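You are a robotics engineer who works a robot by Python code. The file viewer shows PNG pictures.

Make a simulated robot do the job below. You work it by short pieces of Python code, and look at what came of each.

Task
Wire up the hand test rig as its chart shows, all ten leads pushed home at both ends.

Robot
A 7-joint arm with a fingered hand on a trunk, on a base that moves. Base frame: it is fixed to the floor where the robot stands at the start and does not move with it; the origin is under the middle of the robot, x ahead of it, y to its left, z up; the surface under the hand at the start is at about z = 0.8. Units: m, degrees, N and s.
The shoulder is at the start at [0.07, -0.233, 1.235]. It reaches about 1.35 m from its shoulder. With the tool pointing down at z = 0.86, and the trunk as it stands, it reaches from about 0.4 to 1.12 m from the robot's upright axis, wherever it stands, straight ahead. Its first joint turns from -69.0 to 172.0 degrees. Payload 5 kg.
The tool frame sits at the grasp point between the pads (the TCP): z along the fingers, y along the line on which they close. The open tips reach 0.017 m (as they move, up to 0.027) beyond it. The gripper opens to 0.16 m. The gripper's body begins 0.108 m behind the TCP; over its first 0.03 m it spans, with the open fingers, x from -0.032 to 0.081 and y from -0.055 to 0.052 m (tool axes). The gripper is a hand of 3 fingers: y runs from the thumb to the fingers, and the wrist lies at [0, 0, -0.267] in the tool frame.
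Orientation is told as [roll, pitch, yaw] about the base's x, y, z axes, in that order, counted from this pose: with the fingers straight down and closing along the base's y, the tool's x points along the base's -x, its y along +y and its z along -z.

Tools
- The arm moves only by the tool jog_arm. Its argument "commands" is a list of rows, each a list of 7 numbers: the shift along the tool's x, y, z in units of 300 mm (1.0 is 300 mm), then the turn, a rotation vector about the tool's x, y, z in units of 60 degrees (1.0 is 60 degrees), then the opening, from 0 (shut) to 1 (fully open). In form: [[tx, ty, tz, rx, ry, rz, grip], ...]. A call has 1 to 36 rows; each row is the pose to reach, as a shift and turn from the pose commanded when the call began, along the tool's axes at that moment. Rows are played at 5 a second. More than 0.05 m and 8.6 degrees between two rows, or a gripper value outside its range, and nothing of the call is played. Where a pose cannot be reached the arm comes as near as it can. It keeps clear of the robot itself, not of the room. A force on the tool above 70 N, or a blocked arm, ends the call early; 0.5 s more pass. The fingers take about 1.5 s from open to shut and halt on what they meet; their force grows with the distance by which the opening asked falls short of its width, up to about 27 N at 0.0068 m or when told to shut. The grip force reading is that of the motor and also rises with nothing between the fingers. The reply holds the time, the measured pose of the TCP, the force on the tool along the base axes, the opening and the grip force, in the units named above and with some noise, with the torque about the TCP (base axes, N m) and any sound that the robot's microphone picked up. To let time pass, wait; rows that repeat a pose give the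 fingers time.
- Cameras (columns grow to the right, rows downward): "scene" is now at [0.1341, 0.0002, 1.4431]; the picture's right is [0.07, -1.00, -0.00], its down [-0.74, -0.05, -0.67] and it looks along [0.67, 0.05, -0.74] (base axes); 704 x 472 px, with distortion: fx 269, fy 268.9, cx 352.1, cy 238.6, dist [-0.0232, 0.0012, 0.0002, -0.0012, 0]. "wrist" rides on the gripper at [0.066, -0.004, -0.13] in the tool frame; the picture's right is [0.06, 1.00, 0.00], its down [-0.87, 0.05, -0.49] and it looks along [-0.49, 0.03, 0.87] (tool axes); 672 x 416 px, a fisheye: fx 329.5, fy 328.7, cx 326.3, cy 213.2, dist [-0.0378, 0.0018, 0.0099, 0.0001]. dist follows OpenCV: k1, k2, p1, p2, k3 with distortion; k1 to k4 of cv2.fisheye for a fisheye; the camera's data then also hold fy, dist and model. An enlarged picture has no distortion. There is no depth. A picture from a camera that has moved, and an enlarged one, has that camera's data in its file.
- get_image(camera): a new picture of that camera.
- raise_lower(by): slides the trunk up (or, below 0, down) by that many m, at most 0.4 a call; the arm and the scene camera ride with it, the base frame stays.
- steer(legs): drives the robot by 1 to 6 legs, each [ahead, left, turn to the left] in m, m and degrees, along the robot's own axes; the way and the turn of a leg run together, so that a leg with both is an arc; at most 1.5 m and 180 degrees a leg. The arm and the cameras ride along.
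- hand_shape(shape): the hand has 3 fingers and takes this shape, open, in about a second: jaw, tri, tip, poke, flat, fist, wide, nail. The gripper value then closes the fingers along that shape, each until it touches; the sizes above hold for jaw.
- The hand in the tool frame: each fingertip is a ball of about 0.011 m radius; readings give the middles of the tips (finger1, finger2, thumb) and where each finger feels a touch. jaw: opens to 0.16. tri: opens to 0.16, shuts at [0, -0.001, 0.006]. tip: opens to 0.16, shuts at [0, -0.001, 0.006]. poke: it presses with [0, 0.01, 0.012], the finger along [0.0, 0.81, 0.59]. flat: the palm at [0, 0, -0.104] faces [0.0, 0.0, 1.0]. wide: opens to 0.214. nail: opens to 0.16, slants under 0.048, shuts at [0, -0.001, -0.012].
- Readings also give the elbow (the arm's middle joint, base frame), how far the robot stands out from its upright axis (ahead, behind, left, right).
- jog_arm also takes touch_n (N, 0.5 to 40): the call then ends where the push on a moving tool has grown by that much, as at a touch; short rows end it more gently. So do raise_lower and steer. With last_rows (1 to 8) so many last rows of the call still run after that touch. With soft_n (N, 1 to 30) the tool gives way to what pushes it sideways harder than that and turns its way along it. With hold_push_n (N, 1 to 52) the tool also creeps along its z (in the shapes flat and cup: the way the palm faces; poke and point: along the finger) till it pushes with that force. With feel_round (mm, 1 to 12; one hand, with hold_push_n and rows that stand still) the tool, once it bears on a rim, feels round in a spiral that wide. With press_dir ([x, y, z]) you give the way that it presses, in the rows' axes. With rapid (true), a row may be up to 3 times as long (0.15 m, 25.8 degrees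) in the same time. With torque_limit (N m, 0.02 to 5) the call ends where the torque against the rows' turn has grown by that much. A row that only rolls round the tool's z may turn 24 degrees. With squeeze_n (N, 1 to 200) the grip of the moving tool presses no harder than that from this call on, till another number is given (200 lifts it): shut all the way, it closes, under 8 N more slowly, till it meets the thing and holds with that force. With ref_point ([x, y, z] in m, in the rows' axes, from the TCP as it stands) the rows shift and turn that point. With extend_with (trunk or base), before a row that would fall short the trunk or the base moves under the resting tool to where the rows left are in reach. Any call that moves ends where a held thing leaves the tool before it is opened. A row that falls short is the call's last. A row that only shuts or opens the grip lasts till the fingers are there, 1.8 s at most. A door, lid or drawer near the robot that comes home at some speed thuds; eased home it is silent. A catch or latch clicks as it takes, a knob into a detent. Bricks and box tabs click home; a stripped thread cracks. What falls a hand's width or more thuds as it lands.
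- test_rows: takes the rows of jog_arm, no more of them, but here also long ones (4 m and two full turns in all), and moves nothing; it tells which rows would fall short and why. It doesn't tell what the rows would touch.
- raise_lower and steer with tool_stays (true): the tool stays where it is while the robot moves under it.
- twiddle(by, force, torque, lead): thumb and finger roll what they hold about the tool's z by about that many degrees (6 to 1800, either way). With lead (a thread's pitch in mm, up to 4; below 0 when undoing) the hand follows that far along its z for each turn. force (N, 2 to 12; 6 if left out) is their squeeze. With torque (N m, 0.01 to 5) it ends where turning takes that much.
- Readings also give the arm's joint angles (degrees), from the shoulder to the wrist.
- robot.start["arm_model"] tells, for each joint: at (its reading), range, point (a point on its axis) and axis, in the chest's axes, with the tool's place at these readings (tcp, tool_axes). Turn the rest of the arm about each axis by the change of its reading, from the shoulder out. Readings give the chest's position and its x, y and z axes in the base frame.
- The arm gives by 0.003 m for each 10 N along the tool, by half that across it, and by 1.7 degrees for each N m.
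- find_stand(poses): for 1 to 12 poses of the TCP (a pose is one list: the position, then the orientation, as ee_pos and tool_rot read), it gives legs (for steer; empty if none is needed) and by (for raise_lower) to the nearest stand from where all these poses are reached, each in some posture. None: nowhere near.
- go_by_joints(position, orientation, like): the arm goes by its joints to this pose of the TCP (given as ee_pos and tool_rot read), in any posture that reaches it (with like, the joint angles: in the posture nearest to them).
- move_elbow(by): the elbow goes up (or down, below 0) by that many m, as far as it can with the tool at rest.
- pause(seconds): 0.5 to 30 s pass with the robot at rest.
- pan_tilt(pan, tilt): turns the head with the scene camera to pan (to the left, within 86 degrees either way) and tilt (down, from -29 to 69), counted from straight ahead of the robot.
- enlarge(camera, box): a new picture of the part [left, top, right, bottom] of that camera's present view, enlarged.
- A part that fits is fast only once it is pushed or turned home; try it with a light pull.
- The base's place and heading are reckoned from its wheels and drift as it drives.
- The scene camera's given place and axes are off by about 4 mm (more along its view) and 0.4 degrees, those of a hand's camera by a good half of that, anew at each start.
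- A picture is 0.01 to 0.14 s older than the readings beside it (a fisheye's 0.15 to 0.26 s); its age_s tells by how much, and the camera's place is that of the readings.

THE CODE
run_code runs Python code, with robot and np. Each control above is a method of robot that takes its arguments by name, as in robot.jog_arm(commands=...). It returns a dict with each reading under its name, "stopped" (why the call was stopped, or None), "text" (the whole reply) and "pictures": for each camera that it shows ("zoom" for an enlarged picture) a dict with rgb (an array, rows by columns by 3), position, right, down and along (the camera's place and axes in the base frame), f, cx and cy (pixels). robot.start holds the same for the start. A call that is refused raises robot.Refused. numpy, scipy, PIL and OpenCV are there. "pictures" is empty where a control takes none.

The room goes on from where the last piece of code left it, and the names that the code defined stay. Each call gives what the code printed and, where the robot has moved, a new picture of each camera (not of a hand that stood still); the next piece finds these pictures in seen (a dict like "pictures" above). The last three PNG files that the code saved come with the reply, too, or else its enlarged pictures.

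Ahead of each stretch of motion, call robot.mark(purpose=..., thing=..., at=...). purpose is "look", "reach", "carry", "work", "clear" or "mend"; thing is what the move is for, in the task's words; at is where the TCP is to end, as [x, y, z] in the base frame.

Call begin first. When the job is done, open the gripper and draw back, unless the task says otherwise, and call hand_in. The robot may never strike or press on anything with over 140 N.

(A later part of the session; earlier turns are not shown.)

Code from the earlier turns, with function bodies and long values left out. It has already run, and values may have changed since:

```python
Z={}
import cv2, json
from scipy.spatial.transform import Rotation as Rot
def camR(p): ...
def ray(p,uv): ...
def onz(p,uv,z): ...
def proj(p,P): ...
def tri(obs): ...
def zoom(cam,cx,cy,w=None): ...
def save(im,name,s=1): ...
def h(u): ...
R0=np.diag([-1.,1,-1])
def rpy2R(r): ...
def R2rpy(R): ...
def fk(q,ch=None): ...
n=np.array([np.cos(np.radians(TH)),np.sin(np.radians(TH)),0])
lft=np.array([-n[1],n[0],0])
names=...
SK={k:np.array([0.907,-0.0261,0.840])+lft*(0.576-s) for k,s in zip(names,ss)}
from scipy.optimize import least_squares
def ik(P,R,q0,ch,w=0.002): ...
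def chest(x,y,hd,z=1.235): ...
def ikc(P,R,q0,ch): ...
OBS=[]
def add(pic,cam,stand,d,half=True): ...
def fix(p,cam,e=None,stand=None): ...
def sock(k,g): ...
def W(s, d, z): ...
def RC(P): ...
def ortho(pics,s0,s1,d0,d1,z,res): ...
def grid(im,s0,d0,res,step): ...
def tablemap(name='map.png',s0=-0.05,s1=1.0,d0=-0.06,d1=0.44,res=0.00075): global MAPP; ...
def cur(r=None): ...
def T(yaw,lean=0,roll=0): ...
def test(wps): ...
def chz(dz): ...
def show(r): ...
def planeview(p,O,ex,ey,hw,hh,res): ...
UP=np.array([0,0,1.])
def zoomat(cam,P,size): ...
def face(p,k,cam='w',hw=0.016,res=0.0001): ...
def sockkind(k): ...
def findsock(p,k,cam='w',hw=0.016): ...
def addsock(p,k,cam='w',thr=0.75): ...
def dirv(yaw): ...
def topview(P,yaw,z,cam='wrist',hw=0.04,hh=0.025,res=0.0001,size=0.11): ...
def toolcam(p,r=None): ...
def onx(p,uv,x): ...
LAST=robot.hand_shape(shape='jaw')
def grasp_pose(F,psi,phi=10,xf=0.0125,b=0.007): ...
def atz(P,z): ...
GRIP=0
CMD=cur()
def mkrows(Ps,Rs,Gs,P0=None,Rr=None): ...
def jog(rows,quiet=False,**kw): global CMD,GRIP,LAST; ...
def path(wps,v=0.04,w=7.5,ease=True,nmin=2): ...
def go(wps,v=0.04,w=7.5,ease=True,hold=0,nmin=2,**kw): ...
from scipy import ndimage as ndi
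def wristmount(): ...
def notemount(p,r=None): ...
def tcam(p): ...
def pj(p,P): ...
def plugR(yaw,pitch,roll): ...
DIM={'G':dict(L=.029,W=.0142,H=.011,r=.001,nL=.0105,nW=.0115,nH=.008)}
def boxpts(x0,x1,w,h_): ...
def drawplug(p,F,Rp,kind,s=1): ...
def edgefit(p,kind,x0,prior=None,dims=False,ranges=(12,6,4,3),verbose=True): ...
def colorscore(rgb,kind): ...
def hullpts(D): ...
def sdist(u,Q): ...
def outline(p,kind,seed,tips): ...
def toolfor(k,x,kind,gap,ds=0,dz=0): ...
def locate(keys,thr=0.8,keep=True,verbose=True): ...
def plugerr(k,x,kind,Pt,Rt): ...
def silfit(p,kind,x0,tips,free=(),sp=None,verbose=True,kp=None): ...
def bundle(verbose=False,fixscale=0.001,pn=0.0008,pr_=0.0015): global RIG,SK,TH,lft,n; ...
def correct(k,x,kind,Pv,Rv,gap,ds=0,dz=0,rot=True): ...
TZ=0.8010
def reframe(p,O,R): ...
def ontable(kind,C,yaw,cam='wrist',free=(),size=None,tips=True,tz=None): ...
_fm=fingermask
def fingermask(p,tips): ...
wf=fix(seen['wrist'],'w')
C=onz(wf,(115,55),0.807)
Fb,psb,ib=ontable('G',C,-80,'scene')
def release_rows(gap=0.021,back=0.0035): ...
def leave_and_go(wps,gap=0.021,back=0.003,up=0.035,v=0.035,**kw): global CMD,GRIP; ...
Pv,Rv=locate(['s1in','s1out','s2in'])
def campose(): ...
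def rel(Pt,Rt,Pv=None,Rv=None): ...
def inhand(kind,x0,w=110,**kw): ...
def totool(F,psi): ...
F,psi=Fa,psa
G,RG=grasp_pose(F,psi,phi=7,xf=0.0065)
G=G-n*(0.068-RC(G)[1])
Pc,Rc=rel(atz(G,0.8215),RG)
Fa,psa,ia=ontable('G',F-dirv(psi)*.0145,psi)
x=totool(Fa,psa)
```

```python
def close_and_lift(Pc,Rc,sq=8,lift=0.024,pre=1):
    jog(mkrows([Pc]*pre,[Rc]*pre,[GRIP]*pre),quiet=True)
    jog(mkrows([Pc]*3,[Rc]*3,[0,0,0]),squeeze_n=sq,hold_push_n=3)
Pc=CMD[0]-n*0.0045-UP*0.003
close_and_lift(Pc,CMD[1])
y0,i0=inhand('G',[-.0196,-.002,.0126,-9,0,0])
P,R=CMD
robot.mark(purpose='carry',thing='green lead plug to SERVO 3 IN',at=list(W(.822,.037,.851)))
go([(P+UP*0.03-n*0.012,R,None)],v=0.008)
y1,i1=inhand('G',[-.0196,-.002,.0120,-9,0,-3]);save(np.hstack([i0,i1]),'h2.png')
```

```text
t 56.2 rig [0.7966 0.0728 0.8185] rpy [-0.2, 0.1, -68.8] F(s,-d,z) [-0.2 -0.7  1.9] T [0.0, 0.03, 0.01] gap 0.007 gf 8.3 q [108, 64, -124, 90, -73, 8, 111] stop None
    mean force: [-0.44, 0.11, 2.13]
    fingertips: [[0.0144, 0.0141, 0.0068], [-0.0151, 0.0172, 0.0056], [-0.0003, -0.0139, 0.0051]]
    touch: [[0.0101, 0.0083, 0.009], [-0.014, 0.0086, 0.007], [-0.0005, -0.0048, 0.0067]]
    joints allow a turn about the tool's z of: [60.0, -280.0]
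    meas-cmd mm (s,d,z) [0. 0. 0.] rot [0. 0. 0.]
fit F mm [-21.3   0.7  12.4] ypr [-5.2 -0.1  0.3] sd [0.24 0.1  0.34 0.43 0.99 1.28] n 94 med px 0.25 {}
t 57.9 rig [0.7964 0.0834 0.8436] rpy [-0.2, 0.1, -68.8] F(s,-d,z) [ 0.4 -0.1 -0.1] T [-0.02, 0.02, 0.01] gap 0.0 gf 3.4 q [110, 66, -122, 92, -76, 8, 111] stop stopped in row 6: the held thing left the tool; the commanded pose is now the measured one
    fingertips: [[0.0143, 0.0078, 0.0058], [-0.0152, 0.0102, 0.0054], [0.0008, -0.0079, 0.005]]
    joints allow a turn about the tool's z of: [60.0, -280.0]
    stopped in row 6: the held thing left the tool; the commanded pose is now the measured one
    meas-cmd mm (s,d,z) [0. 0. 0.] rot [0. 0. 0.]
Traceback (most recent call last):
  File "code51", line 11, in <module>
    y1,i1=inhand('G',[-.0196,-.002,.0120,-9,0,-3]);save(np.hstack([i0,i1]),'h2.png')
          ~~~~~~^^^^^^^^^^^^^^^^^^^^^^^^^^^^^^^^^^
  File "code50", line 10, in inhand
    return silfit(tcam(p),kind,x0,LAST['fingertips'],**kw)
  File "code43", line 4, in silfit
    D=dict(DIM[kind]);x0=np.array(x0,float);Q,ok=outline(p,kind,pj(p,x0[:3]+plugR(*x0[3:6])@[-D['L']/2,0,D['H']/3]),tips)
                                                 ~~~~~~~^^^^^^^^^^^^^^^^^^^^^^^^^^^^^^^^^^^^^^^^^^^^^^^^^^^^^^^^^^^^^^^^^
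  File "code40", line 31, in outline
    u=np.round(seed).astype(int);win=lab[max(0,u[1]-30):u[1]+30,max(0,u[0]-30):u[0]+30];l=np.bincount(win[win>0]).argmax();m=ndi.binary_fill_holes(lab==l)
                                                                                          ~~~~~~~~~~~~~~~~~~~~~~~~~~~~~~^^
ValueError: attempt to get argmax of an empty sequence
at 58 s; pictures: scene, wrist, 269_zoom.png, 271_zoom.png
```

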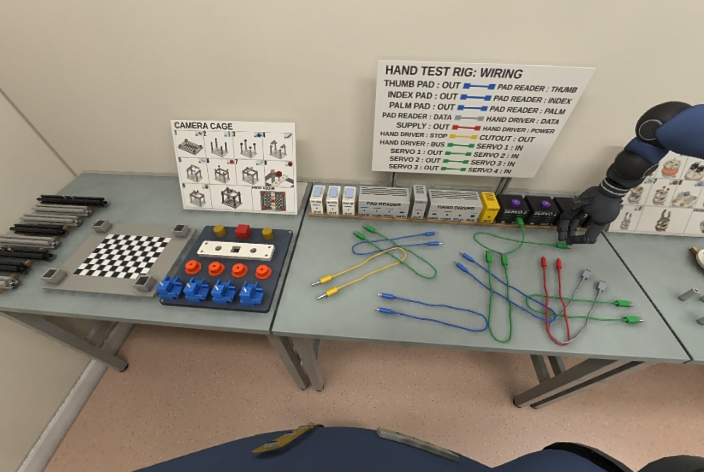

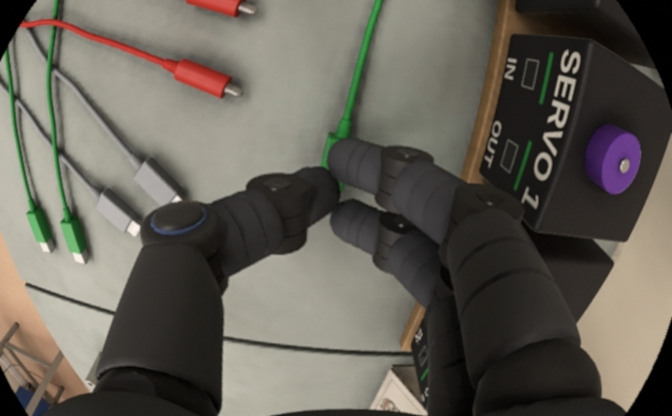

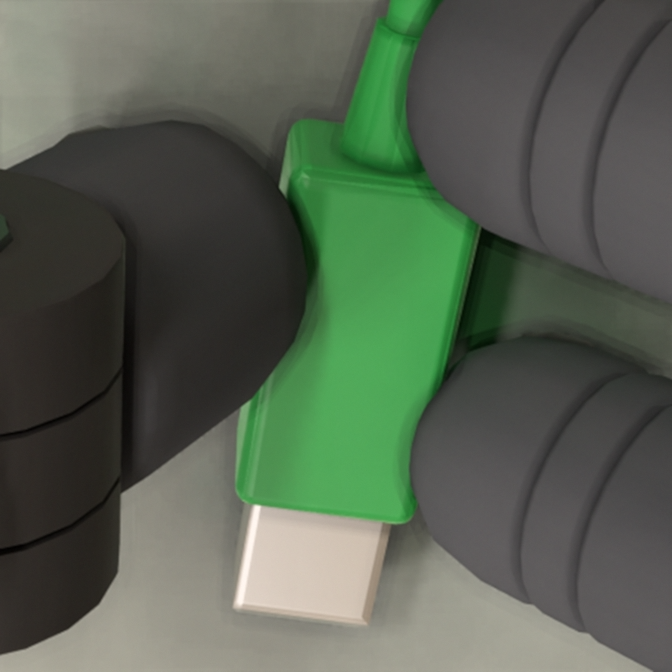

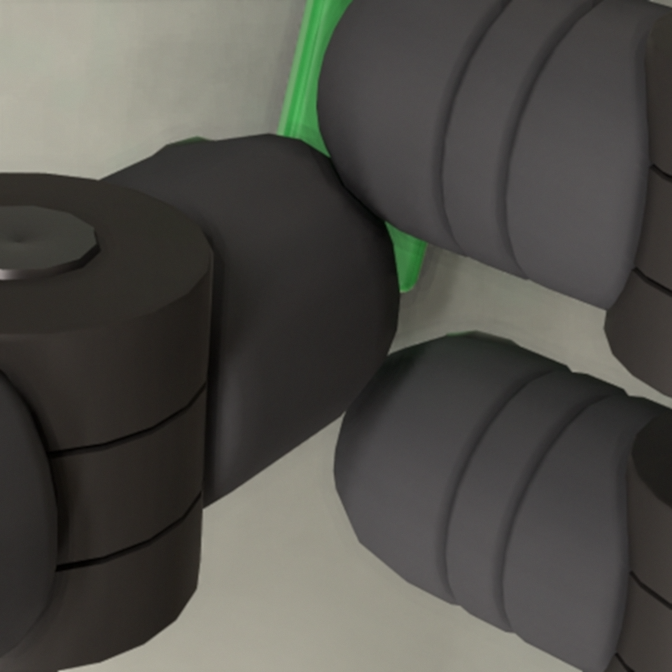

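```python
robot.mark(purpose='mend',thing='green lead, second plug',at=list(W(.80,.075,.819)))
P,R=CMD
jog(mkrows([P+n*0.004-UP*0.004,P+n*0.006-UP*0.008,P+n*0.006-UP*0.008],[R]*3,[0.023/.16]*3))
Fa,psa,ia=ontable('G',W(.803,.072,.8),-74);save(ia,'h2.png');x=totool(Fa,psa);print(x[:3]*1000,x[3],RC(campose()[0]))
```

```text
t 58.9 rig [0.7956 0.077  0.8364] rpy [-0.2, 0.1, -68.8] F(s,-d,z) [0.3 0.3 0.2] T [-0.03, -0.03, -0.01] gap 0.0209 gf 0.1 q [110, 65, -122, 91, -75, 8, 111] stop None
    fingertips: [[0.0148, 0.0218, 0.0065], [-0.0154, 0.0222, 0.0077], [0.0002, -0.0232, 0.0055]]
    joints allow a turn about the tool's z of: [60.0, -280.0]
    meas-cmd mm (s,d,z) [-0.8 -0.4  0.8] rot [0. 0. 0.]
G wrist F rig [0.8093 0.0815 0.8065] yaw -77.9 []
[-13.2402  -4.72    31.2415] -9.012045504632857 [0.7959 0.0775 0.8378]
at 59 s; pictures: scene, wrist, h2.png
```

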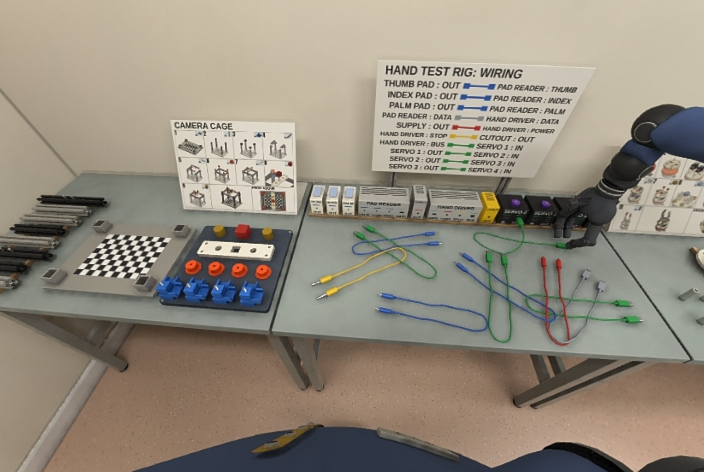

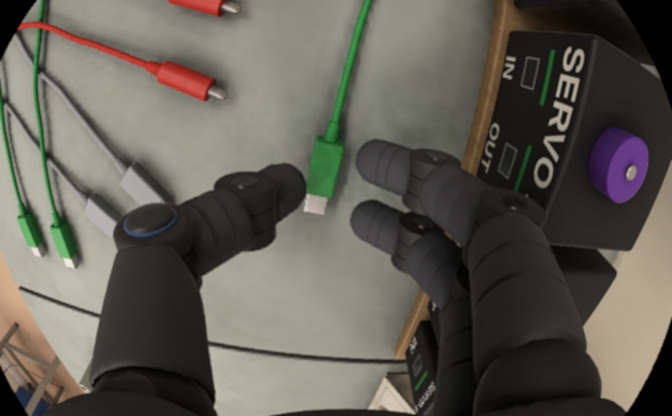

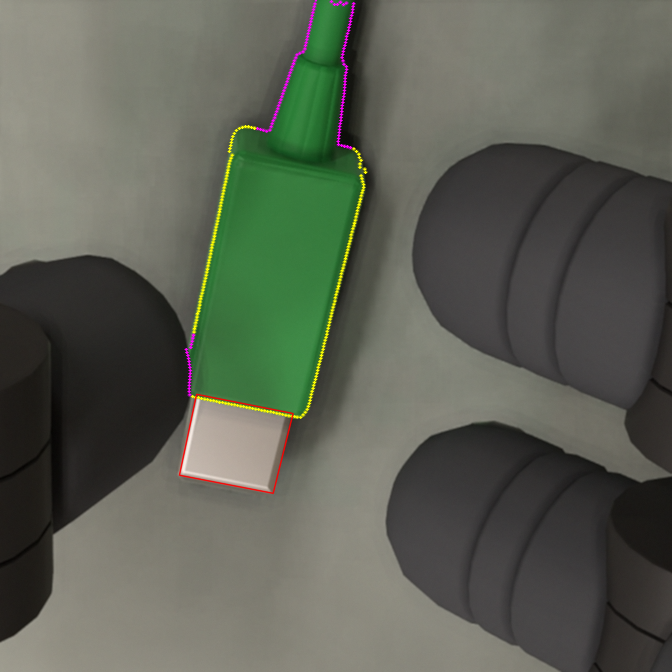

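```python
def toolat(F,psi,x):
    Rw=Rot.from_euler('z',psi,degrees=True).as_matrix();Rt=Rw@plugR(*x[3:6]).T
    return F-Rt@x[:3],Rt
def totool(F,psi):
    Pv,Rv=campose();Rw=Rot.from_euler('z',psi,degrees=True).as_matrix()
    return np.r_[Rv.T@(F-Pv),Rot.from_matrix(R0.T@Rv.T@Rw).as_euler('ZYX',degrees=True)]
XG={'G':np.array([-.0180,-.0014,.0128,-4,1.0,2.0])}
def descend(kind,F,psi,dz=0.0015,v=0.006):
    G,RG=toolat(F,psi,XG[kind]);Pc,Rc=rel(G+UP*dz,RG)
    go([(Pc+UP*0.008,Rc,None),(Pc,Rc,None)] if CMD[0][2]-Pc[2]>0.012 else [(Pc,Rc,None)],v=v,hold=1)
    Fa,psa,ia=ontable(kind,F-dirv(psi)*.0145,psi);x=totool(Fa,psa);print('in tool',(x[:3]*1000).round(1),x[3:].round(1),'want',XG[kind][:3]*1000)
    return Fa,psa,ia
print(R2rpy(toolat(Fa,psa,XG['G'])[1]))
Fa,psa,ia=descend('G',Fa,psa);save(ia,'h2.png')
```

```text
[ -2.0651  -0.8575 -73.8822]
t 60.3 rig [0.7919 0.0774 0.8209] rpy [-1.9, -0.7, -74.0] F(s,-d,z) [ 0.5  0.8 -0.2] T [0.03, -0.04, -0.02] gap 0.0217 gf 0.1 q [107, 64, -122, 90, -76, 8, 116] stop None
    fingertips: [[0.0148, 0.0218, 0.0065], [-0.0154, 0.0222, 0.0077], [0.0002, -0.0232, 0.0055]]
    joints allow a turn about the tool's z of: [60.0, -290.0]
    meas-cmd mm (s,d,z) [ 0.2 -1.7  2.6] rot [ 0.37 -0.13 -0.22]
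G wrist F rig [0.8093 0.0801 0.8065] yaw -77.8 []
in tool [-16.6  -1.7  14.4] [-3.8  0.8  1.9] want [-18.   -1.4  12.8]
at 60 s; pictures: scene, wrist, h2.png
```

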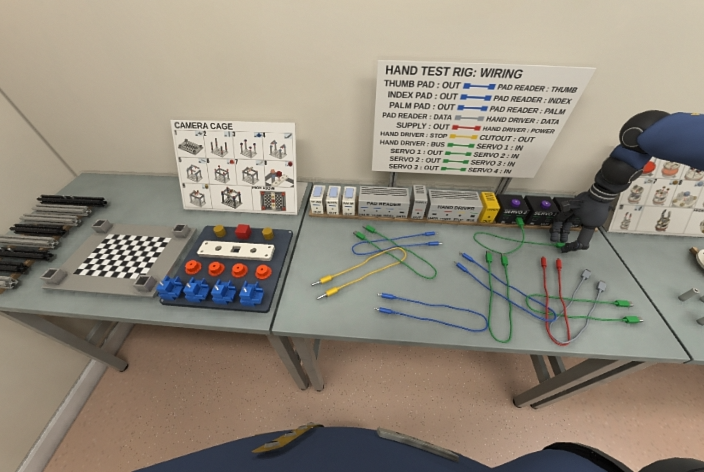

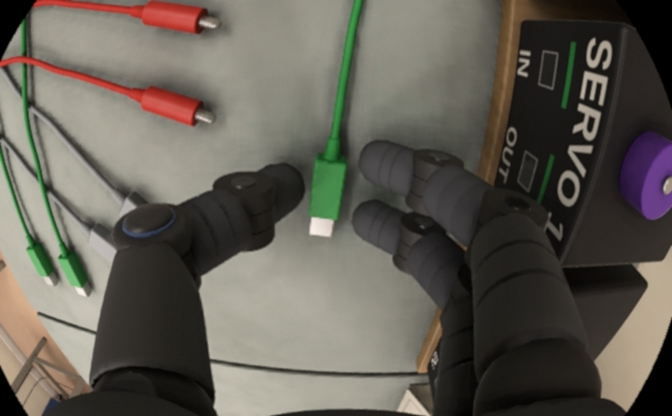

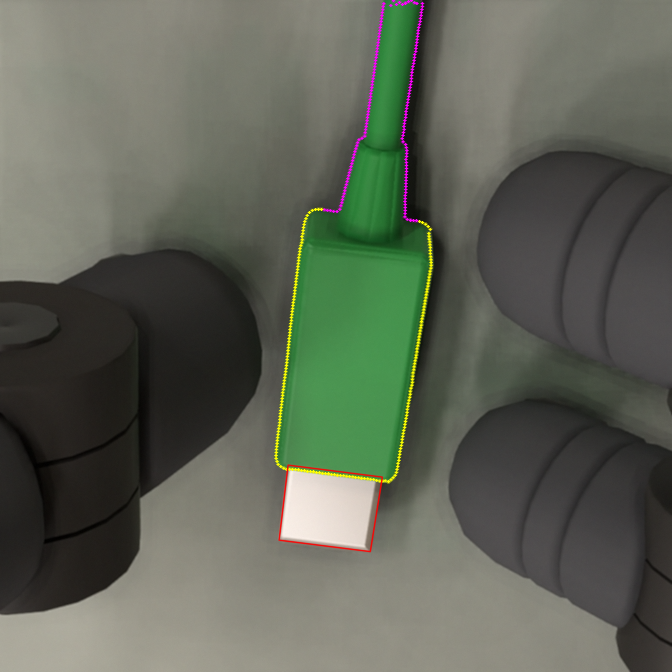

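```python
def between(kind,F,psi,verbose=True):
    x=totool(F,psi);return inhand(kind,x,sp=[.005,.005,.003,10,.2,.2 if not DIM[kind].get('round') else .01],verbose=verbose)
def settle_close(kind,x,sq=7,push=3,extra=0.0012):
    Rv=cur()[1];Pc=CMD[0]+Rv@(x[:3]-XG[kind][:3])-UP*extra;Rc=Rot.from_euler('z',x[3]-XG[kind][3],degrees=True).as_matrix()@CMD[1] if abs(x[3]-XG[kind][3])>1.5 else CMD[1]
    jog(mkrows([Pc]*2,[Rc]*2,[GRIP]*2),quiet=True);print('on table',LAST['ft_force'],LAST.get('touch'))
    x1,_=inhand(kind,XG[kind],sp=[.005,.005,.002,10,.2,.2 if not DIM[kind].get('round') else .01])
    if abs(x1[0]-XG[kind][0])>0.0012:
        Pc=CMD[0]+Rv@np.array([x1[0]-XG[kind][0],0,0]);print('second correction')
        jog(mkrows([Pc]*2,[Rc]*2,[GRIP]*2),quiet=True);x1,_=inhand(kind,XG[kind],sp=[.005,.005,.002,10,.2,.2 if not DIM[kind].get('round') else .01])
    jog(mkrows([Pc]*2,[Rc]*2,[0,0]),squeeze_n=sq,hold_push_n=push)
    return inhand(kind,x1)
x,_=between('G',Fa,psa)
y0,i0=settle_close('G',x);save(i0,'h2.png')
```

```text
fit F mm [-15.02  -1.82  11.6 ] ypr [-3.9  0.8  1.9] sd [0.15 0.03 0.25 0.09 0.2  0.19] n 304 med px 0.23 {}
on table [0.3, -0.2, 0.5] None
fit F mm [-15.72  -1.84  11.86] ypr [-3.9  1.   2. ] sd [0.15 0.03 0.25 0.09 0.2  0.19] n 303 med px 0.25 {}
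second correction
fit F mm [-18.51  -1.41  12.03] ypr [-3.9  1.   2. ] sd [0.16 0.03 0.26 0.09 0.2  0.19] n 301 med px 0.25 {}
t 62.8 rig [0.7853 0.0803 0.8202] rpy [-1.9, -0.7, -73.9] F(s,-d,z) [-0.2 -1.2  3.2] T [-0.04, -0.03, 0.01] gap 0.0064 gf 6.9 q [107, 64, -122, 90, -76, 7, 117] stop None
    mean force: [-0.68, -0.3, 3.3]
    fingertips: [[0.0154, 0.0128, 0.0061], [-0.0149, 0.0158, 0.007], [0.0, -0.0155, 0.0045]]
    touch: [[0.014, 0.0072, 0.0111], [-0.0138, 0.0065, 0.0077], [-0.0006, -0.0062, 0.0084]]
    joints allow a turn about the tool's z of: [50.0, -290.0]
    meas-cmd mm (s,d,z) [0. 0. 0.] rot [0. 0. 0.]
fit F mm [-21.1   -1.6   12.39] ypr [-8.7  1.4  0.8] sd [0.24 0.05 0.36 0.19 0.92 0.51] n 123 med px 0.33 {}
at 63 s; pictures: scene, wrist, h2.png
```

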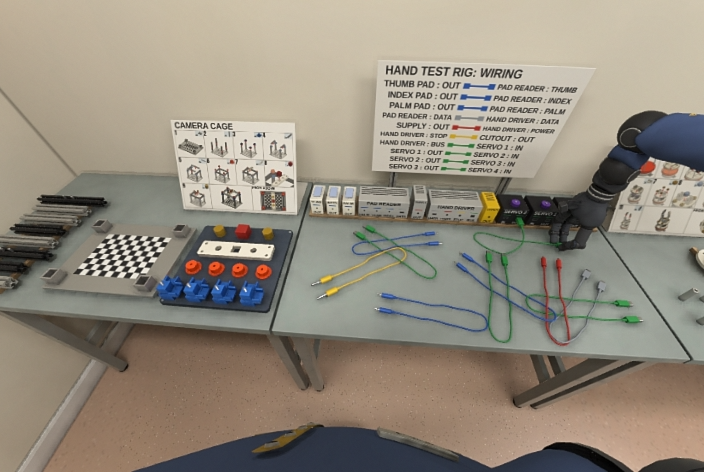

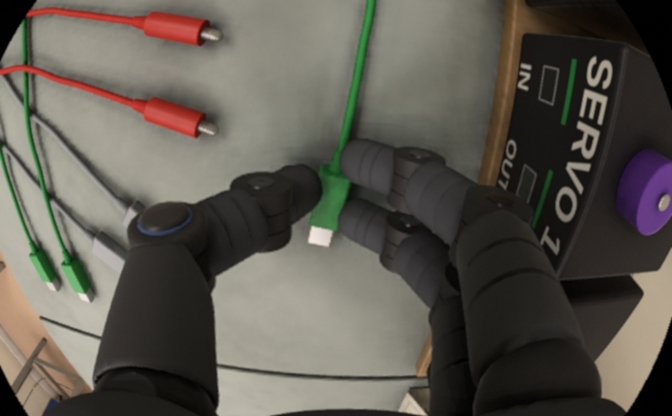

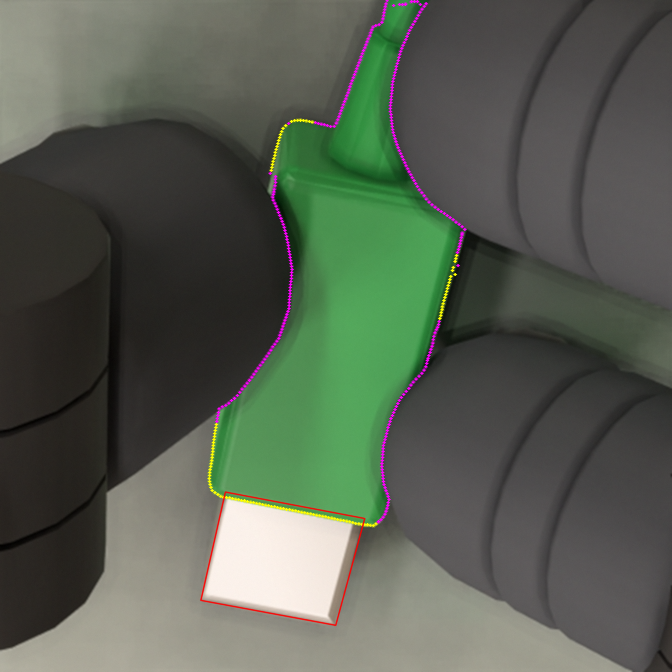

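```python
XG['G']=np.array([-.0170,-.0012,.0135,-4,1.0,2.0])
SPZ=lambda kind:[.005,.005,1e-4,10,.2,.2 if not DIM[kind].get('round') else .01]
P,R=CMD;Rn=Rot.from_euler('z',-3,degrees=True).as_matrix()@R
jog(mkrows([P+UP*0.001,P+UP*0.001,P+R@[-.0025,0,0]+UP*0.0005,P+R@[-.0048,0,0],P+R@[-.0048,0,0]],[R,R,Rn,Rn,Rn],[0.022/.16]*5))
x1,i1=inhand('G',XG['G'],sp=SPZ('G'));save(i1,'h2.png')
```

```text
t 64.1 rig [0.7902 0.0791 0.82  ] rpy [-1.9, -0.8, -77.0] F(s,-d,z) [-1.6  0.7  3.1] T [0.09, -0.05, 0.01] gap 0.023 gf 0.0 q [107, 64, -122, 90, -76, 7, 119] stop None
    fingertips: [[0.0154, 0.0218, 0.0068], [-0.0149, 0.0214, 0.0067], [0.0004, -0.0229, 0.0042]]
    touch: [[0.0212, 0.0189, 0.0178], -, -]
    joints allow a turn about the tool's z of: [50.0, -290.0]
    meas-cmd mm (s,d,z) [ 0.1 -1.3 -0.3] rot [-0.1  -0.02 -0.1 ]
fit F mm [-17.8   -0.7   13.37] ypr [-3.7  1.1  2. ] sd [0.06 0.05 0.09 0.14 0.2  0.19] n 315 med px 1.80 {}
at 64 s; pictures: scene, wrist, h2.png
```

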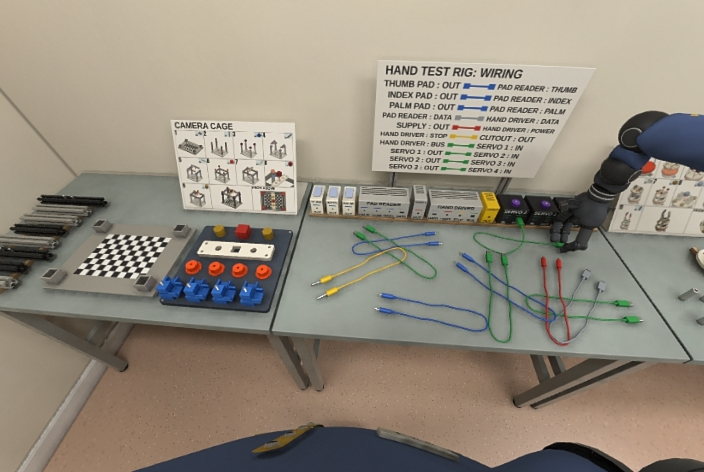

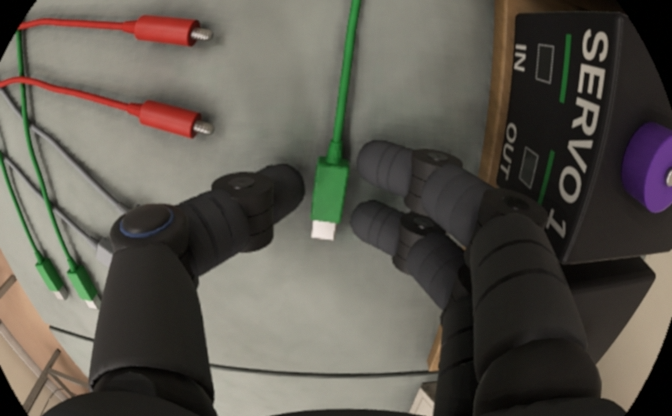

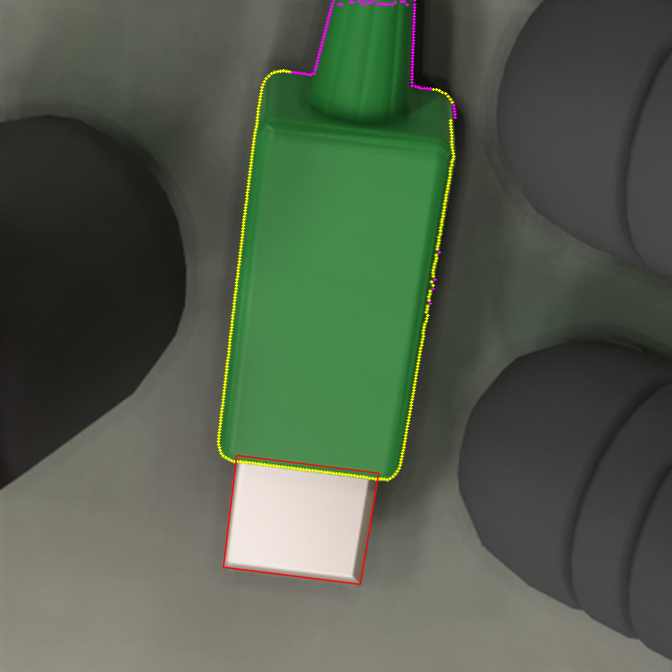

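```python
DIM['G'].update(L=.0297,W=.0146,H=.0111,nL=.0111,nW=.0116)
x1,_=inhand('G',XG['G'],sp=[.005,.005,.002,10,.2,.2])
jog(mkrows([CMD[0]]*2,[CMD[1]]*2,[0,0]),squeeze_n=7,hold_push_n=3)
y0,i0=inhand('G',np.r_[x1[:2],.0136,x1[3:]]);save(i0,'h2.png')
if y0[0]>-0.0208:
    P,R=CMD;robot.mark(purpose='carry',thing='green lead plug to SERVO 3 IN',at=list(W(.822,.037,.851)))
    go([(P+UP*0.03-n*0.005,R,None)],v=0.008)
    if not LAST['stopped']:
        y1,i1=inhand('G',np.r_[y0[:2],.0134,y0[3],1,-1]);save(np.hstack([i0,i1]),'h2.png')
```

```text
fit F mm [-17.37  -0.72  12.64] ypr [-3.7  1.   2. ] sd [0.14 0.03 0.24 0.09 0.2  0.19] n 315 med px 0.22 {}
t 65.4 rig [0.7894 0.0783 0.8186] rpy [-1.9, -0.9, -77.0] F(s,-d,z) [0.  0.4 1. ] T [0.02, -0.02, -0.01] gap 0.0139 gf 7.7 q [107, 64, -122, 90, -76, 7, 119] stop None
    mean force: [0.76, 0.22, 2.16]
    fingertips: [[0.0148, 0.0152, 0.005], [-0.0157, 0.0164, 0.0056], [0.0002, -0.0167, 0.0047]]
    touch: [[0.015, 0.0099, 0.0101], [-0.0142, 0.0071, 0.0067], [-0.0001, -0.0073, 0.0071]]
    joints allow a turn about the tool's z of: [50.0, -290.0]
    meas-cmd mm (s,d,z) [0. 0. 0.] rot [0. 0. 0.]
fit F mm [-17.56  -0.3   13.43] ypr [-1.8  1.7  2.2] sd [0.19 0.11 0.3  0.24 0.93 0.71] n 123 med px 0.38 {}
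t 66.7 rig [0.7899 0.084  0.8475] rpy [-1.9, -0.9, -77.0] F(s,-d,z) [ 0.2 -0.2 -0.1] T [0.0, 0.01, -0.01] gap 0.0124 gf 7.0 q [109, 65, -120, 91, -79, 7, 120] stop None
    fingertips: [[0.0158, 0.0163, 0.0062], [-0.0154, 0.0153, 0.006], [0.0002, -0.0167, 0.0047]]
    touch: [[0.0115, 0.0079, 0.0061], [-0.0144, 0.0062, 0.0065], [0.0005, -0.0077, 0.007]]
    joints allow a turn about the tool's z of: [50.0, -290.0]
    meas-cmd mm (s,d,z) [ 0.4  0.7 -1.1] rot [ 0.  0. -0.]
fit F mm [-17.56  -0.97  13.81] ypr [-3.3  1.3  0.3] sd [0.23 0.05 0.35 0.19 0.96 0.49] n 167 med px 0.37 {}
at 67 s; pictures: scene, wrist, h2.png
```

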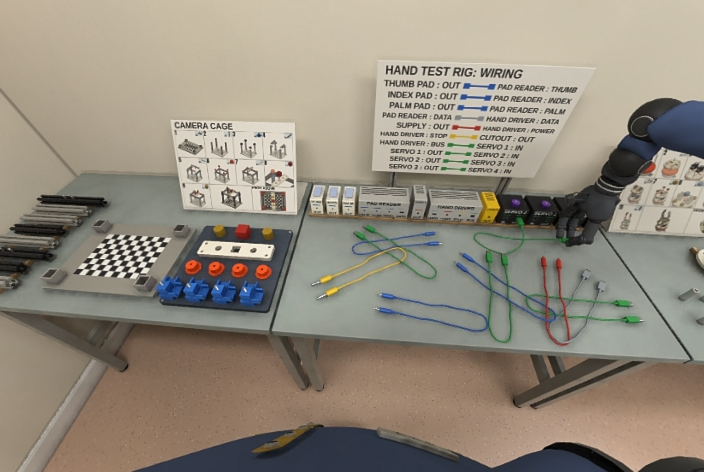

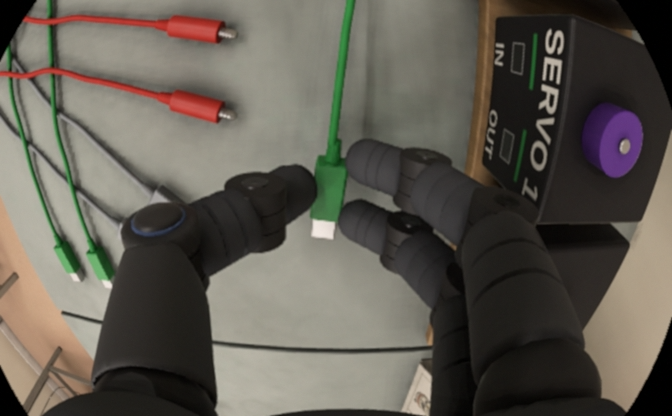

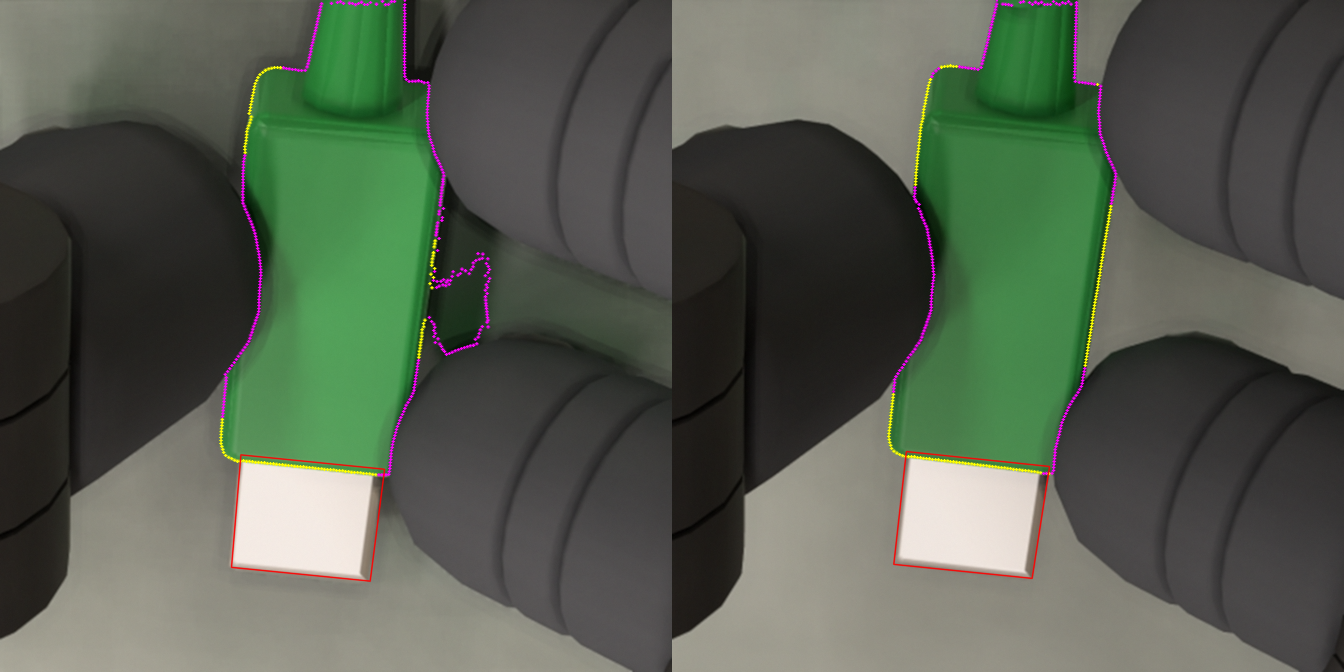

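```python
def near(k,m=5,skip=()):
    """sockets worth trying to see from the present pose"""
    q=tcam(robot.get_image(camera='wrist')['pictures']['wrist']);Pv,Rv=campose();out=[]
    for kk in names:
        if kk in FULL or kk in skip: continue
        X=Rv.T@(SK[kk]-Pv);uv=proj(q,X)
        if not(25<uv[0]<650 and 15<uv[1]<400) or np.linalg.norm(X)>0.33: continue
        c=q['position'];d=(X-c)/np.linalg.norm(X-c);hid=False
        for i,t in enumerate(LAST['fingertips']):
            sg=1 if i<2 else -1;t=np.array(t);chain=[t,np.array([t[0],t[1]+sg*.0155,-.013]),np.array([t[0],sg*.055,-.051]),np.array([t[0],sg*.025,-.10])]
            for A,B in zip(chain,chain[1:]):
                for u in np.linspace(0,1,6):
                    if np.linalg.norm(np.cross(A+u*(B-A)-c,d))<0.0155: hid=True
        if not hid: out.append((np.linalg.norm(X),kk))
    return [kk for _,kk in sorted(out)[:m]]
FULL={'s2out'}
def measure(k,kind,x,own=True,fit=True):
    global Pv,Rv
    ks=near(k,skip=[k])+([k] if own else [])
    Pv,Rv=locate(ks,thr=0.72)
    im=None
    if fit:
        p=zoom('wrist',330,215 if kind!='Y' else 232,120 if kind!='Y' else 160);Z['ih']=p
        y,im=silfit(tcam(p),kind,x,LAST['fingertips'],sp=[.003,.003,.0002,3,.3,1.0 if not DIM[kind].get('round') else .01])
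    else: y=x
    e,ypr=plugerr(k,y,kind,Pv,Rv)
    return y,e,im
XP=np.r_[y1[:2]+[0.0001,0],.0136,y1[3:]]
Pt,Rt=toolfor('s3in',XP,'G',0.005)
go([(W(.815,.078,.858),T(-20),None),(Pt-n*0.018+UP*0.002,Rt,None),(Pt,Rt,None,0.008)],v=0.025,hold=1)
XP,e,im=measure('s3in','G',XP);save(im,'h2.png')
```

```text
t 71.2 rig [0.8216 0.0342 0.8519] rpy [-0.3, -1.5, 20.5] F(s,-d,z) [-0.8  0.4  0.4] T [-0.01, 0.03, 0.02] gap 0.0108 gf 5.8 q [113, 62, -129, 84, -72, 12, 18] stop None
    fingertips: [[0.0158, 0.0163, 0.0062], [-0.0154, 0.0153, 0.006], [-0.0002, -0.0165, 0.0047]]
    touch: [[0.0117, 0.0076, 0.0064], [-0.0152, 0.0055, 0.0068], [-0.0009, -0.0083, 0.008]]
    joints allow a turn about the tool's z of: [160.0, -190.0]
    meas-cmd mm (s,d,z) [ 0.9  0.3 -0.2] rot [ 0.2  -0.19 -0.07]
   s2in 0.93 [2.9 3. ];   cutout 0.98 [4.3 3.1];   bus 0.81 [4.5 3.3];   s3in 0.68 [-1.2  2.4];
   cam shift (s,d,z) mm [-0.41  1.17 -0.81] rot [-0.08  0.01  0.04] res 2.1
fit F mm [-17.71  -1.07  13.59] ypr [-3.8  1.3  0.7] sd [0.11 0.06 0.18 0.17 0.3  0.38] n 153 med px 0.37 {}
nose tip off socket (s,gap,z) mm [ 1.89  5.32 -1.06] plug ypr [-0.6 -0.2  0.5]
at 71 s; pictures: scene, wrist, h2.png
```

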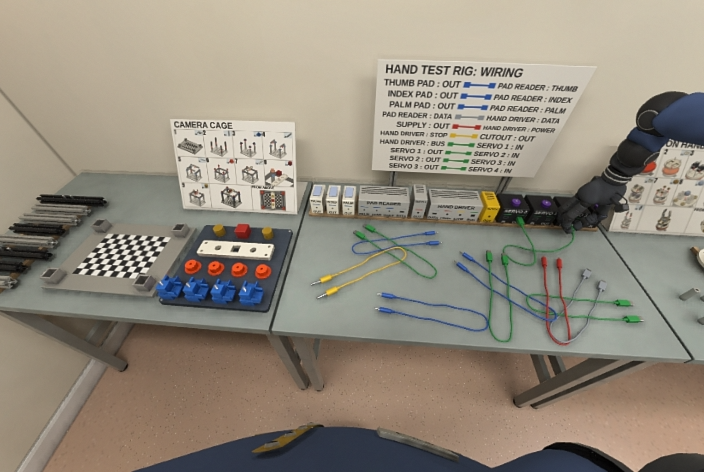

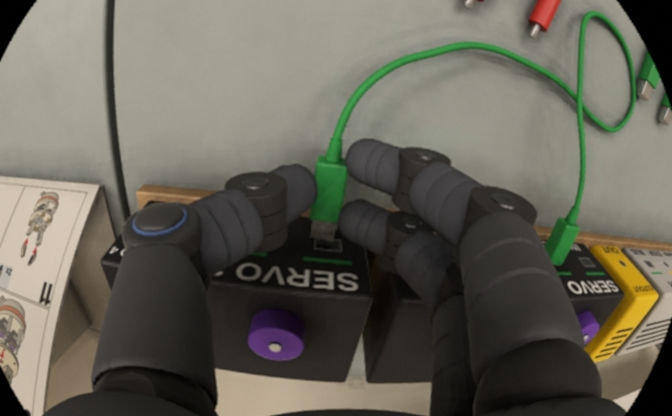

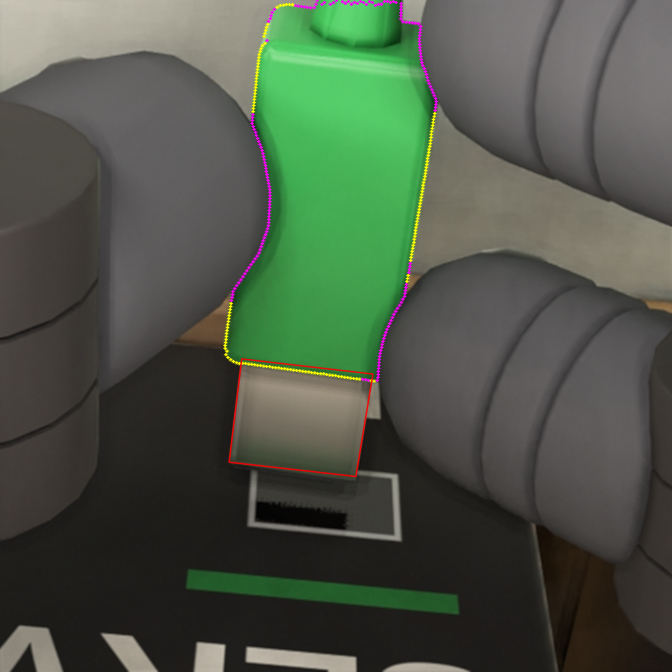

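```python
BARZ=0.0139
def findbar(p,k):
    im=planeview(fix(p,'w'),SK[k]+UP*BARZ,-lft,-UP,0.021,0.0085,0.0001).astype(np.float32)
    col={'blk':'G','rect':'G','r35':'B','r55':'R','r63':'Y','usb':'Gy'}[sockkind(k)]
    g=colorscore(im,col).astype(np.float32)
    t=np.zeros((61,277),np.float32);t[15:46,20:257]=1;t=cv2.GaussianBlur(t,(0,0),1.5)
    m=cv2.matchTemplate(g,t,cv2.TM_CCOEFF_NORMED);_,sc,_,loc=cv2.minMaxLoc(m)
    c=np.array(loc)+[138,30];off=(c-[210,85])*0.0001;P=SK[k]+UP*BARZ-lft*off[0]-UP*off[1]
    return proj(fix(p,'w'),P),sc,off*[1000,-1000]
def locate(keys,thr=0.8,keep=True,verbose=True,own=None):
    obs=[];q=fix(robot.get_image(camera='wrist')['pictures']['wrist'],'w')
    for k in keys:
        try: p=zoomat('wrist',SK[k]+UP*0.006,0.06)
        except Exception as e: continue
        uv,sc,off,im=findsock(p,k,hw=0.013);ub,sb,ob=findbar(p,k)
        if verbose: print(' ',k,'%.2f'%sc,off.round(1),'bar %.2f'%sb,ob.round(1),end=';')
        wgt=1.5 if k==own else 1
        if sc>thr:
            obs.append((fix(p,'w'),uv,SK[k],wgt))
            if keep and sc>.88: OBS.append(({a:b for a,b in p.items() if a!='rgb'},'w',1,k,uv))
        if sb>0.88: obs.append((fix(p,'w'),ub,SK[k]+UP*BARZ,wgt))
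    def f(t):
        r=[w_*np.cross(X-(p['position']+t[:3]),Rot.from_rotvec(t[3:]).apply(ray(p,uv)))/0.00012 for p,uv,X,w_ in obs]
        return np.concatenate(r+[t[:3]/0.001,t[3:]/0.0015])
    s=least_squares(f,np.zeros(6),x_scale=1e-3,loss='soft_l1',f_scale=2);t=s.x
    if verbose: print('\n   cam shift (s,d,z) mm',(np.array([-t[:3]@lft,-t[:3]@n,t[2]])*1000).round(2),'rot',np.degrees(t[3:]).round(2),'res',np.abs(s.fun[:-6]).max().round(1) if obs else None)
    Rc=Rot.from_rotvec(t[3:]).as_matrix()@camR(q);Pc=q['position']+t[:3]
    tc=tcam(q);Rt=Rc@camR(tc).T;Pt=Pc-Rt@tc['position']
    return Pt,Rt
def measure(k,kind,x,fit=True,verbose=True):
    global Pv,Rv
    Pv,Rv=locate([k]+near(k,4,skip=[k]),thr=0.8,own=k,verbose=verbose)
    im=None
    if fit:
        p=zoom('wrist',330,210 if kind!='Y' else 232,125 if kind!='Y' else 165);Z['ih']=p
        y,im=silfit(tcam(p),kind,x,LAST['fingertips'],sp=[.003,.003,.0002,3,.3,1.0 if not DIM[kind].get('round') else .01])
    else: y=x
    e,ypr=plugerr(k,y,kind,Pv,Rv)
    return y,e,im
XP,e,im=measure('s3in','G',XP)
def nudge(e,gap,v=0.003,dz=0,**kw):
    return go([(CMD[0]+lft*e[0]+n*(e[1]-gap)-UP*(e[2]-dz),CMD[1],None)],v=v,ease=False,hold=1,**kw)
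robot.mark(purpose='work',thing='green lead plug into SERVO 3 IN',at=list(CMD[0]+n*0.016))
nudge(e,0.0025)
XP,e,im=measure('s3in','G',XP);save(im,'h2.png')
```

```text
s3in 0.69 [-1.2  2.3] bar 0.98 [-1.1  1.9];  s2in 0.93 [2.9 3. ] bar 0.98 [3.6 2.4];  cutout 0.98 [4.3 3.1] bar 0.32 [-1.5 -4.9];  bus 0.80 [4.5 3.3] bar 0.87 [7.  2.7];
   cam shift (s,d,z) mm [0.74 2.19 0.97] rot [-0.24 -0.04 -0.03] res 3.7
fit F mm [-17.7   -1.08  13.6 ] ypr [-3.8  1.3  0.8] sd [0.12 0.06 0.19 0.19 0.3  0.4 ] n 137 med px 0.34 {}
nose tip off socket (s,gap,z) mm [3.56 6.35 0.7 ] plug ypr [-0.7 -0.1  0.4]
t 72.0 rig [0.8192 0.0308 0.8508] rpy [-0.3, -1.6, 20.4] F(s,-d,z) [ 0.5 -1.  -0.1] T [-0.01, 0.0, 0.02] gap 0.0108 gf 5.2 q [113, 61, -128, 84, -72, 12, 19] stop None
    fingertips: [[0.0158, 0.0163, 0.0062], [-0.0154, 0.0153, 0.006], [-0.0002, -0.0165, 0.0047]]
    touch: [[0.0116, 0.0076, 0.0075], [-0.0149, 0.0064, 0.0066], [-0.0009, -0.0077, 0.008]]
    joints allow a turn about the tool's z of: [160.0, -190.0]
    meas-cmd mm (s,d,z) [ 2.1  0.8 -0.6] rot [ 0.24 -0.28 -0.17]
  s3in 0.67 [-0.9  2.5] bar 0.98 [-0.8  2.1];  s2in 0.95 [2.2 2.4] bar 0.98 [2.9 1.9];  cutout 0.98 [3.1 2.3] bar 0.31 [-2.9 -5.5];
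   cam shift (s,d,z) mm [0.83 1.68 0.11] rot [-0.03  0.   -0.02] res 3.3
fit F mm [-17.71  -1.05  13.59] ypr [-3.7  1.3  0.8] sd [0.12 0.08 0.19 0.24 0.3  0.41] n 137 med px 0.35 {}
nose tip off socket (s,gap,z) mm [ 0.12  1.85 -0.06] plug ypr [-0.4 -0.2  0.5]
at 72 s; pictures: scene, wrist, h2.png
```

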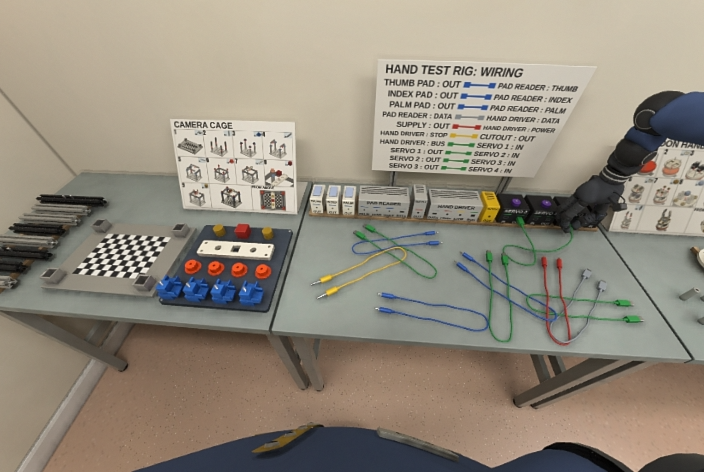

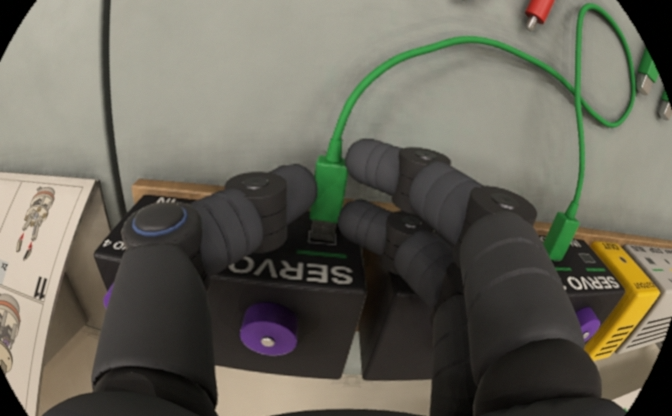

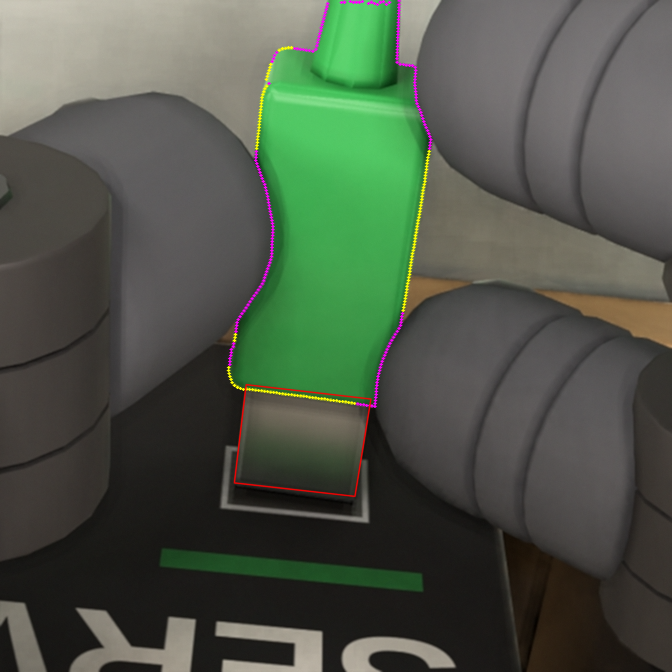

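```python
BARO=lambda: UP*0.0130+n*0.00037
def findbar(p,k):
    im=planeview(fix(p,'w'),SK[k]+BARO(),-lft,-UP,0.021,0.0085,0.0001).astype(np.float32)
    col={'blk':'G','rect':'G','r35':'B','r55':'R','r63':'Y','usb':'Gy'}[sockkind(k)]
    g=colorscore(im,col).astype(np.float32)
    t=np.zeros((61,277),np.float32);t[15:46,20:257]=1;t=cv2.GaussianBlur(t,(0,0),1.5)
    m=cv2.matchTemplate(g,t,cv2.TM_CCOEFF_NORMED);_,sc,_,loc=cv2.minMaxLoc(m)
    c=np.array(loc)+[138,30];off=(c-[210,85])*0.0001;P=SK[k]+BARO()-lft*off[0]-UP*off[1]
    return proj(fix(p,'w'),P),sc,off*[1000,-1000]
def locate(keys,thr=0.8,keep=True,verbose=True,own=None):
    obs=[];q=fix(robot.get_image(camera='wrist')['pictures']['wrist'],'w');log=''
    for k in keys:
        try: p=zoomat('wrist',SK[k]+UP*0.006,0.06)
        except Exception as e: continue
        uv,sc,off,im=findsock(p,k,hw=0.013);ub,sb,ob=findbar(p,k)
        wgt=1.5 if k==own else 1
        if sc>thr:
            obs.append((fix(p,'w'),uv,SK[k],wgt));log+=' '+k
            if keep and sc>.88: OBS.append(({a:b for a,b in p.items() if a!='rgb'},'w',1,k,uv))
        if sb>0.9: obs.append((fix(p,'w'),ub,SK[k]+BARO(),wgt));log+=' bar:'+k
    def f(t):
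        r=[w_*np.cross(X-(p['position']+t[:3]),Rot.from_rotvec(t[3:]).apply(ray(p,uv)))/0.00012 for p,uv,X,w_ in obs]
        return np.concatenate(r+[t[:3]/0.001,t[3:]/0.0015])
    s=least_squares(f,np.zeros(6),x_scale=1e-3,loss='soft_l1',f_scale=2);t=s.x
    if verbose: print('  seen'+log,'| shift',(np.array([-t[:3]@lft,-t[:3]@n,t[2]])*1000).round(1),'res',np.abs(s.fun[:-6]).max().round(1) if obs else None)
    Rc=Rot.from_rotvec(t[3:]).as_matrix()@camR(q);Pc=q['position']+t[:3]
    tc=tcam(q);Rt=Rc@camR(tc).T;Pt=Pc-Rt@tc['position']
    return Pt,Rt
def push(dist,lim,v=0.0015,side=np.zeros(3),**kw):
    return go([(CMD[0]+n*dist+side,CMD[1],None)],v=v,ease=False,touch_n=lim,**kw)
push(0.011,13)
XP,e,im=measure('s3in','G',XP);save(im,'h2.png')
```

```text
t 73.9 rig [0.819  0.0224 0.8508] rpy [-0.5, -1.1, 20.6] F(s,-d,z) [ -0.2 -11.8   2. ] T [-0.05, 0.03, 0.15] gap 0.0111 gf 7.2 q [112, 60, -128, 82, -72, 12, 18] stop None
    fingertips: [[0.0158, 0.0163, 0.0062], [-0.0154, 0.0153, 0.006], [-0.0003, -0.017, 0.0036]]
    touch: [[0.0138, 0.0084, 0.0068], [-0.0188, 0.01, 0.0061], [-0.0013, -0.0077, 0.007]]
    joints allow a turn about the tool's z of: [160.0, -190.0]
    meas-cmd mm (s,d,z) [ 1.9  3.4 -0.6] rot [-0.13  0.11  0.03]
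  seen bar:s3in s2in bar:s2in cutout | shift [ 1.8  2.2 -0.1] res 0.8
fit F mm [-16.98  -0.84  13.56] ypr [-4.6  1.3  0.8] sd [0.11 0.12 0.18 0.34 0.3  0.47] n 132 med px 0.28 {}
nose tip off socket (s,gap,z) mm [-0.04 -3.91 -0.26] plug ypr [-1.4  0.1  0.5]
at 74 s; pictures: scene, wrist, h2.png
```

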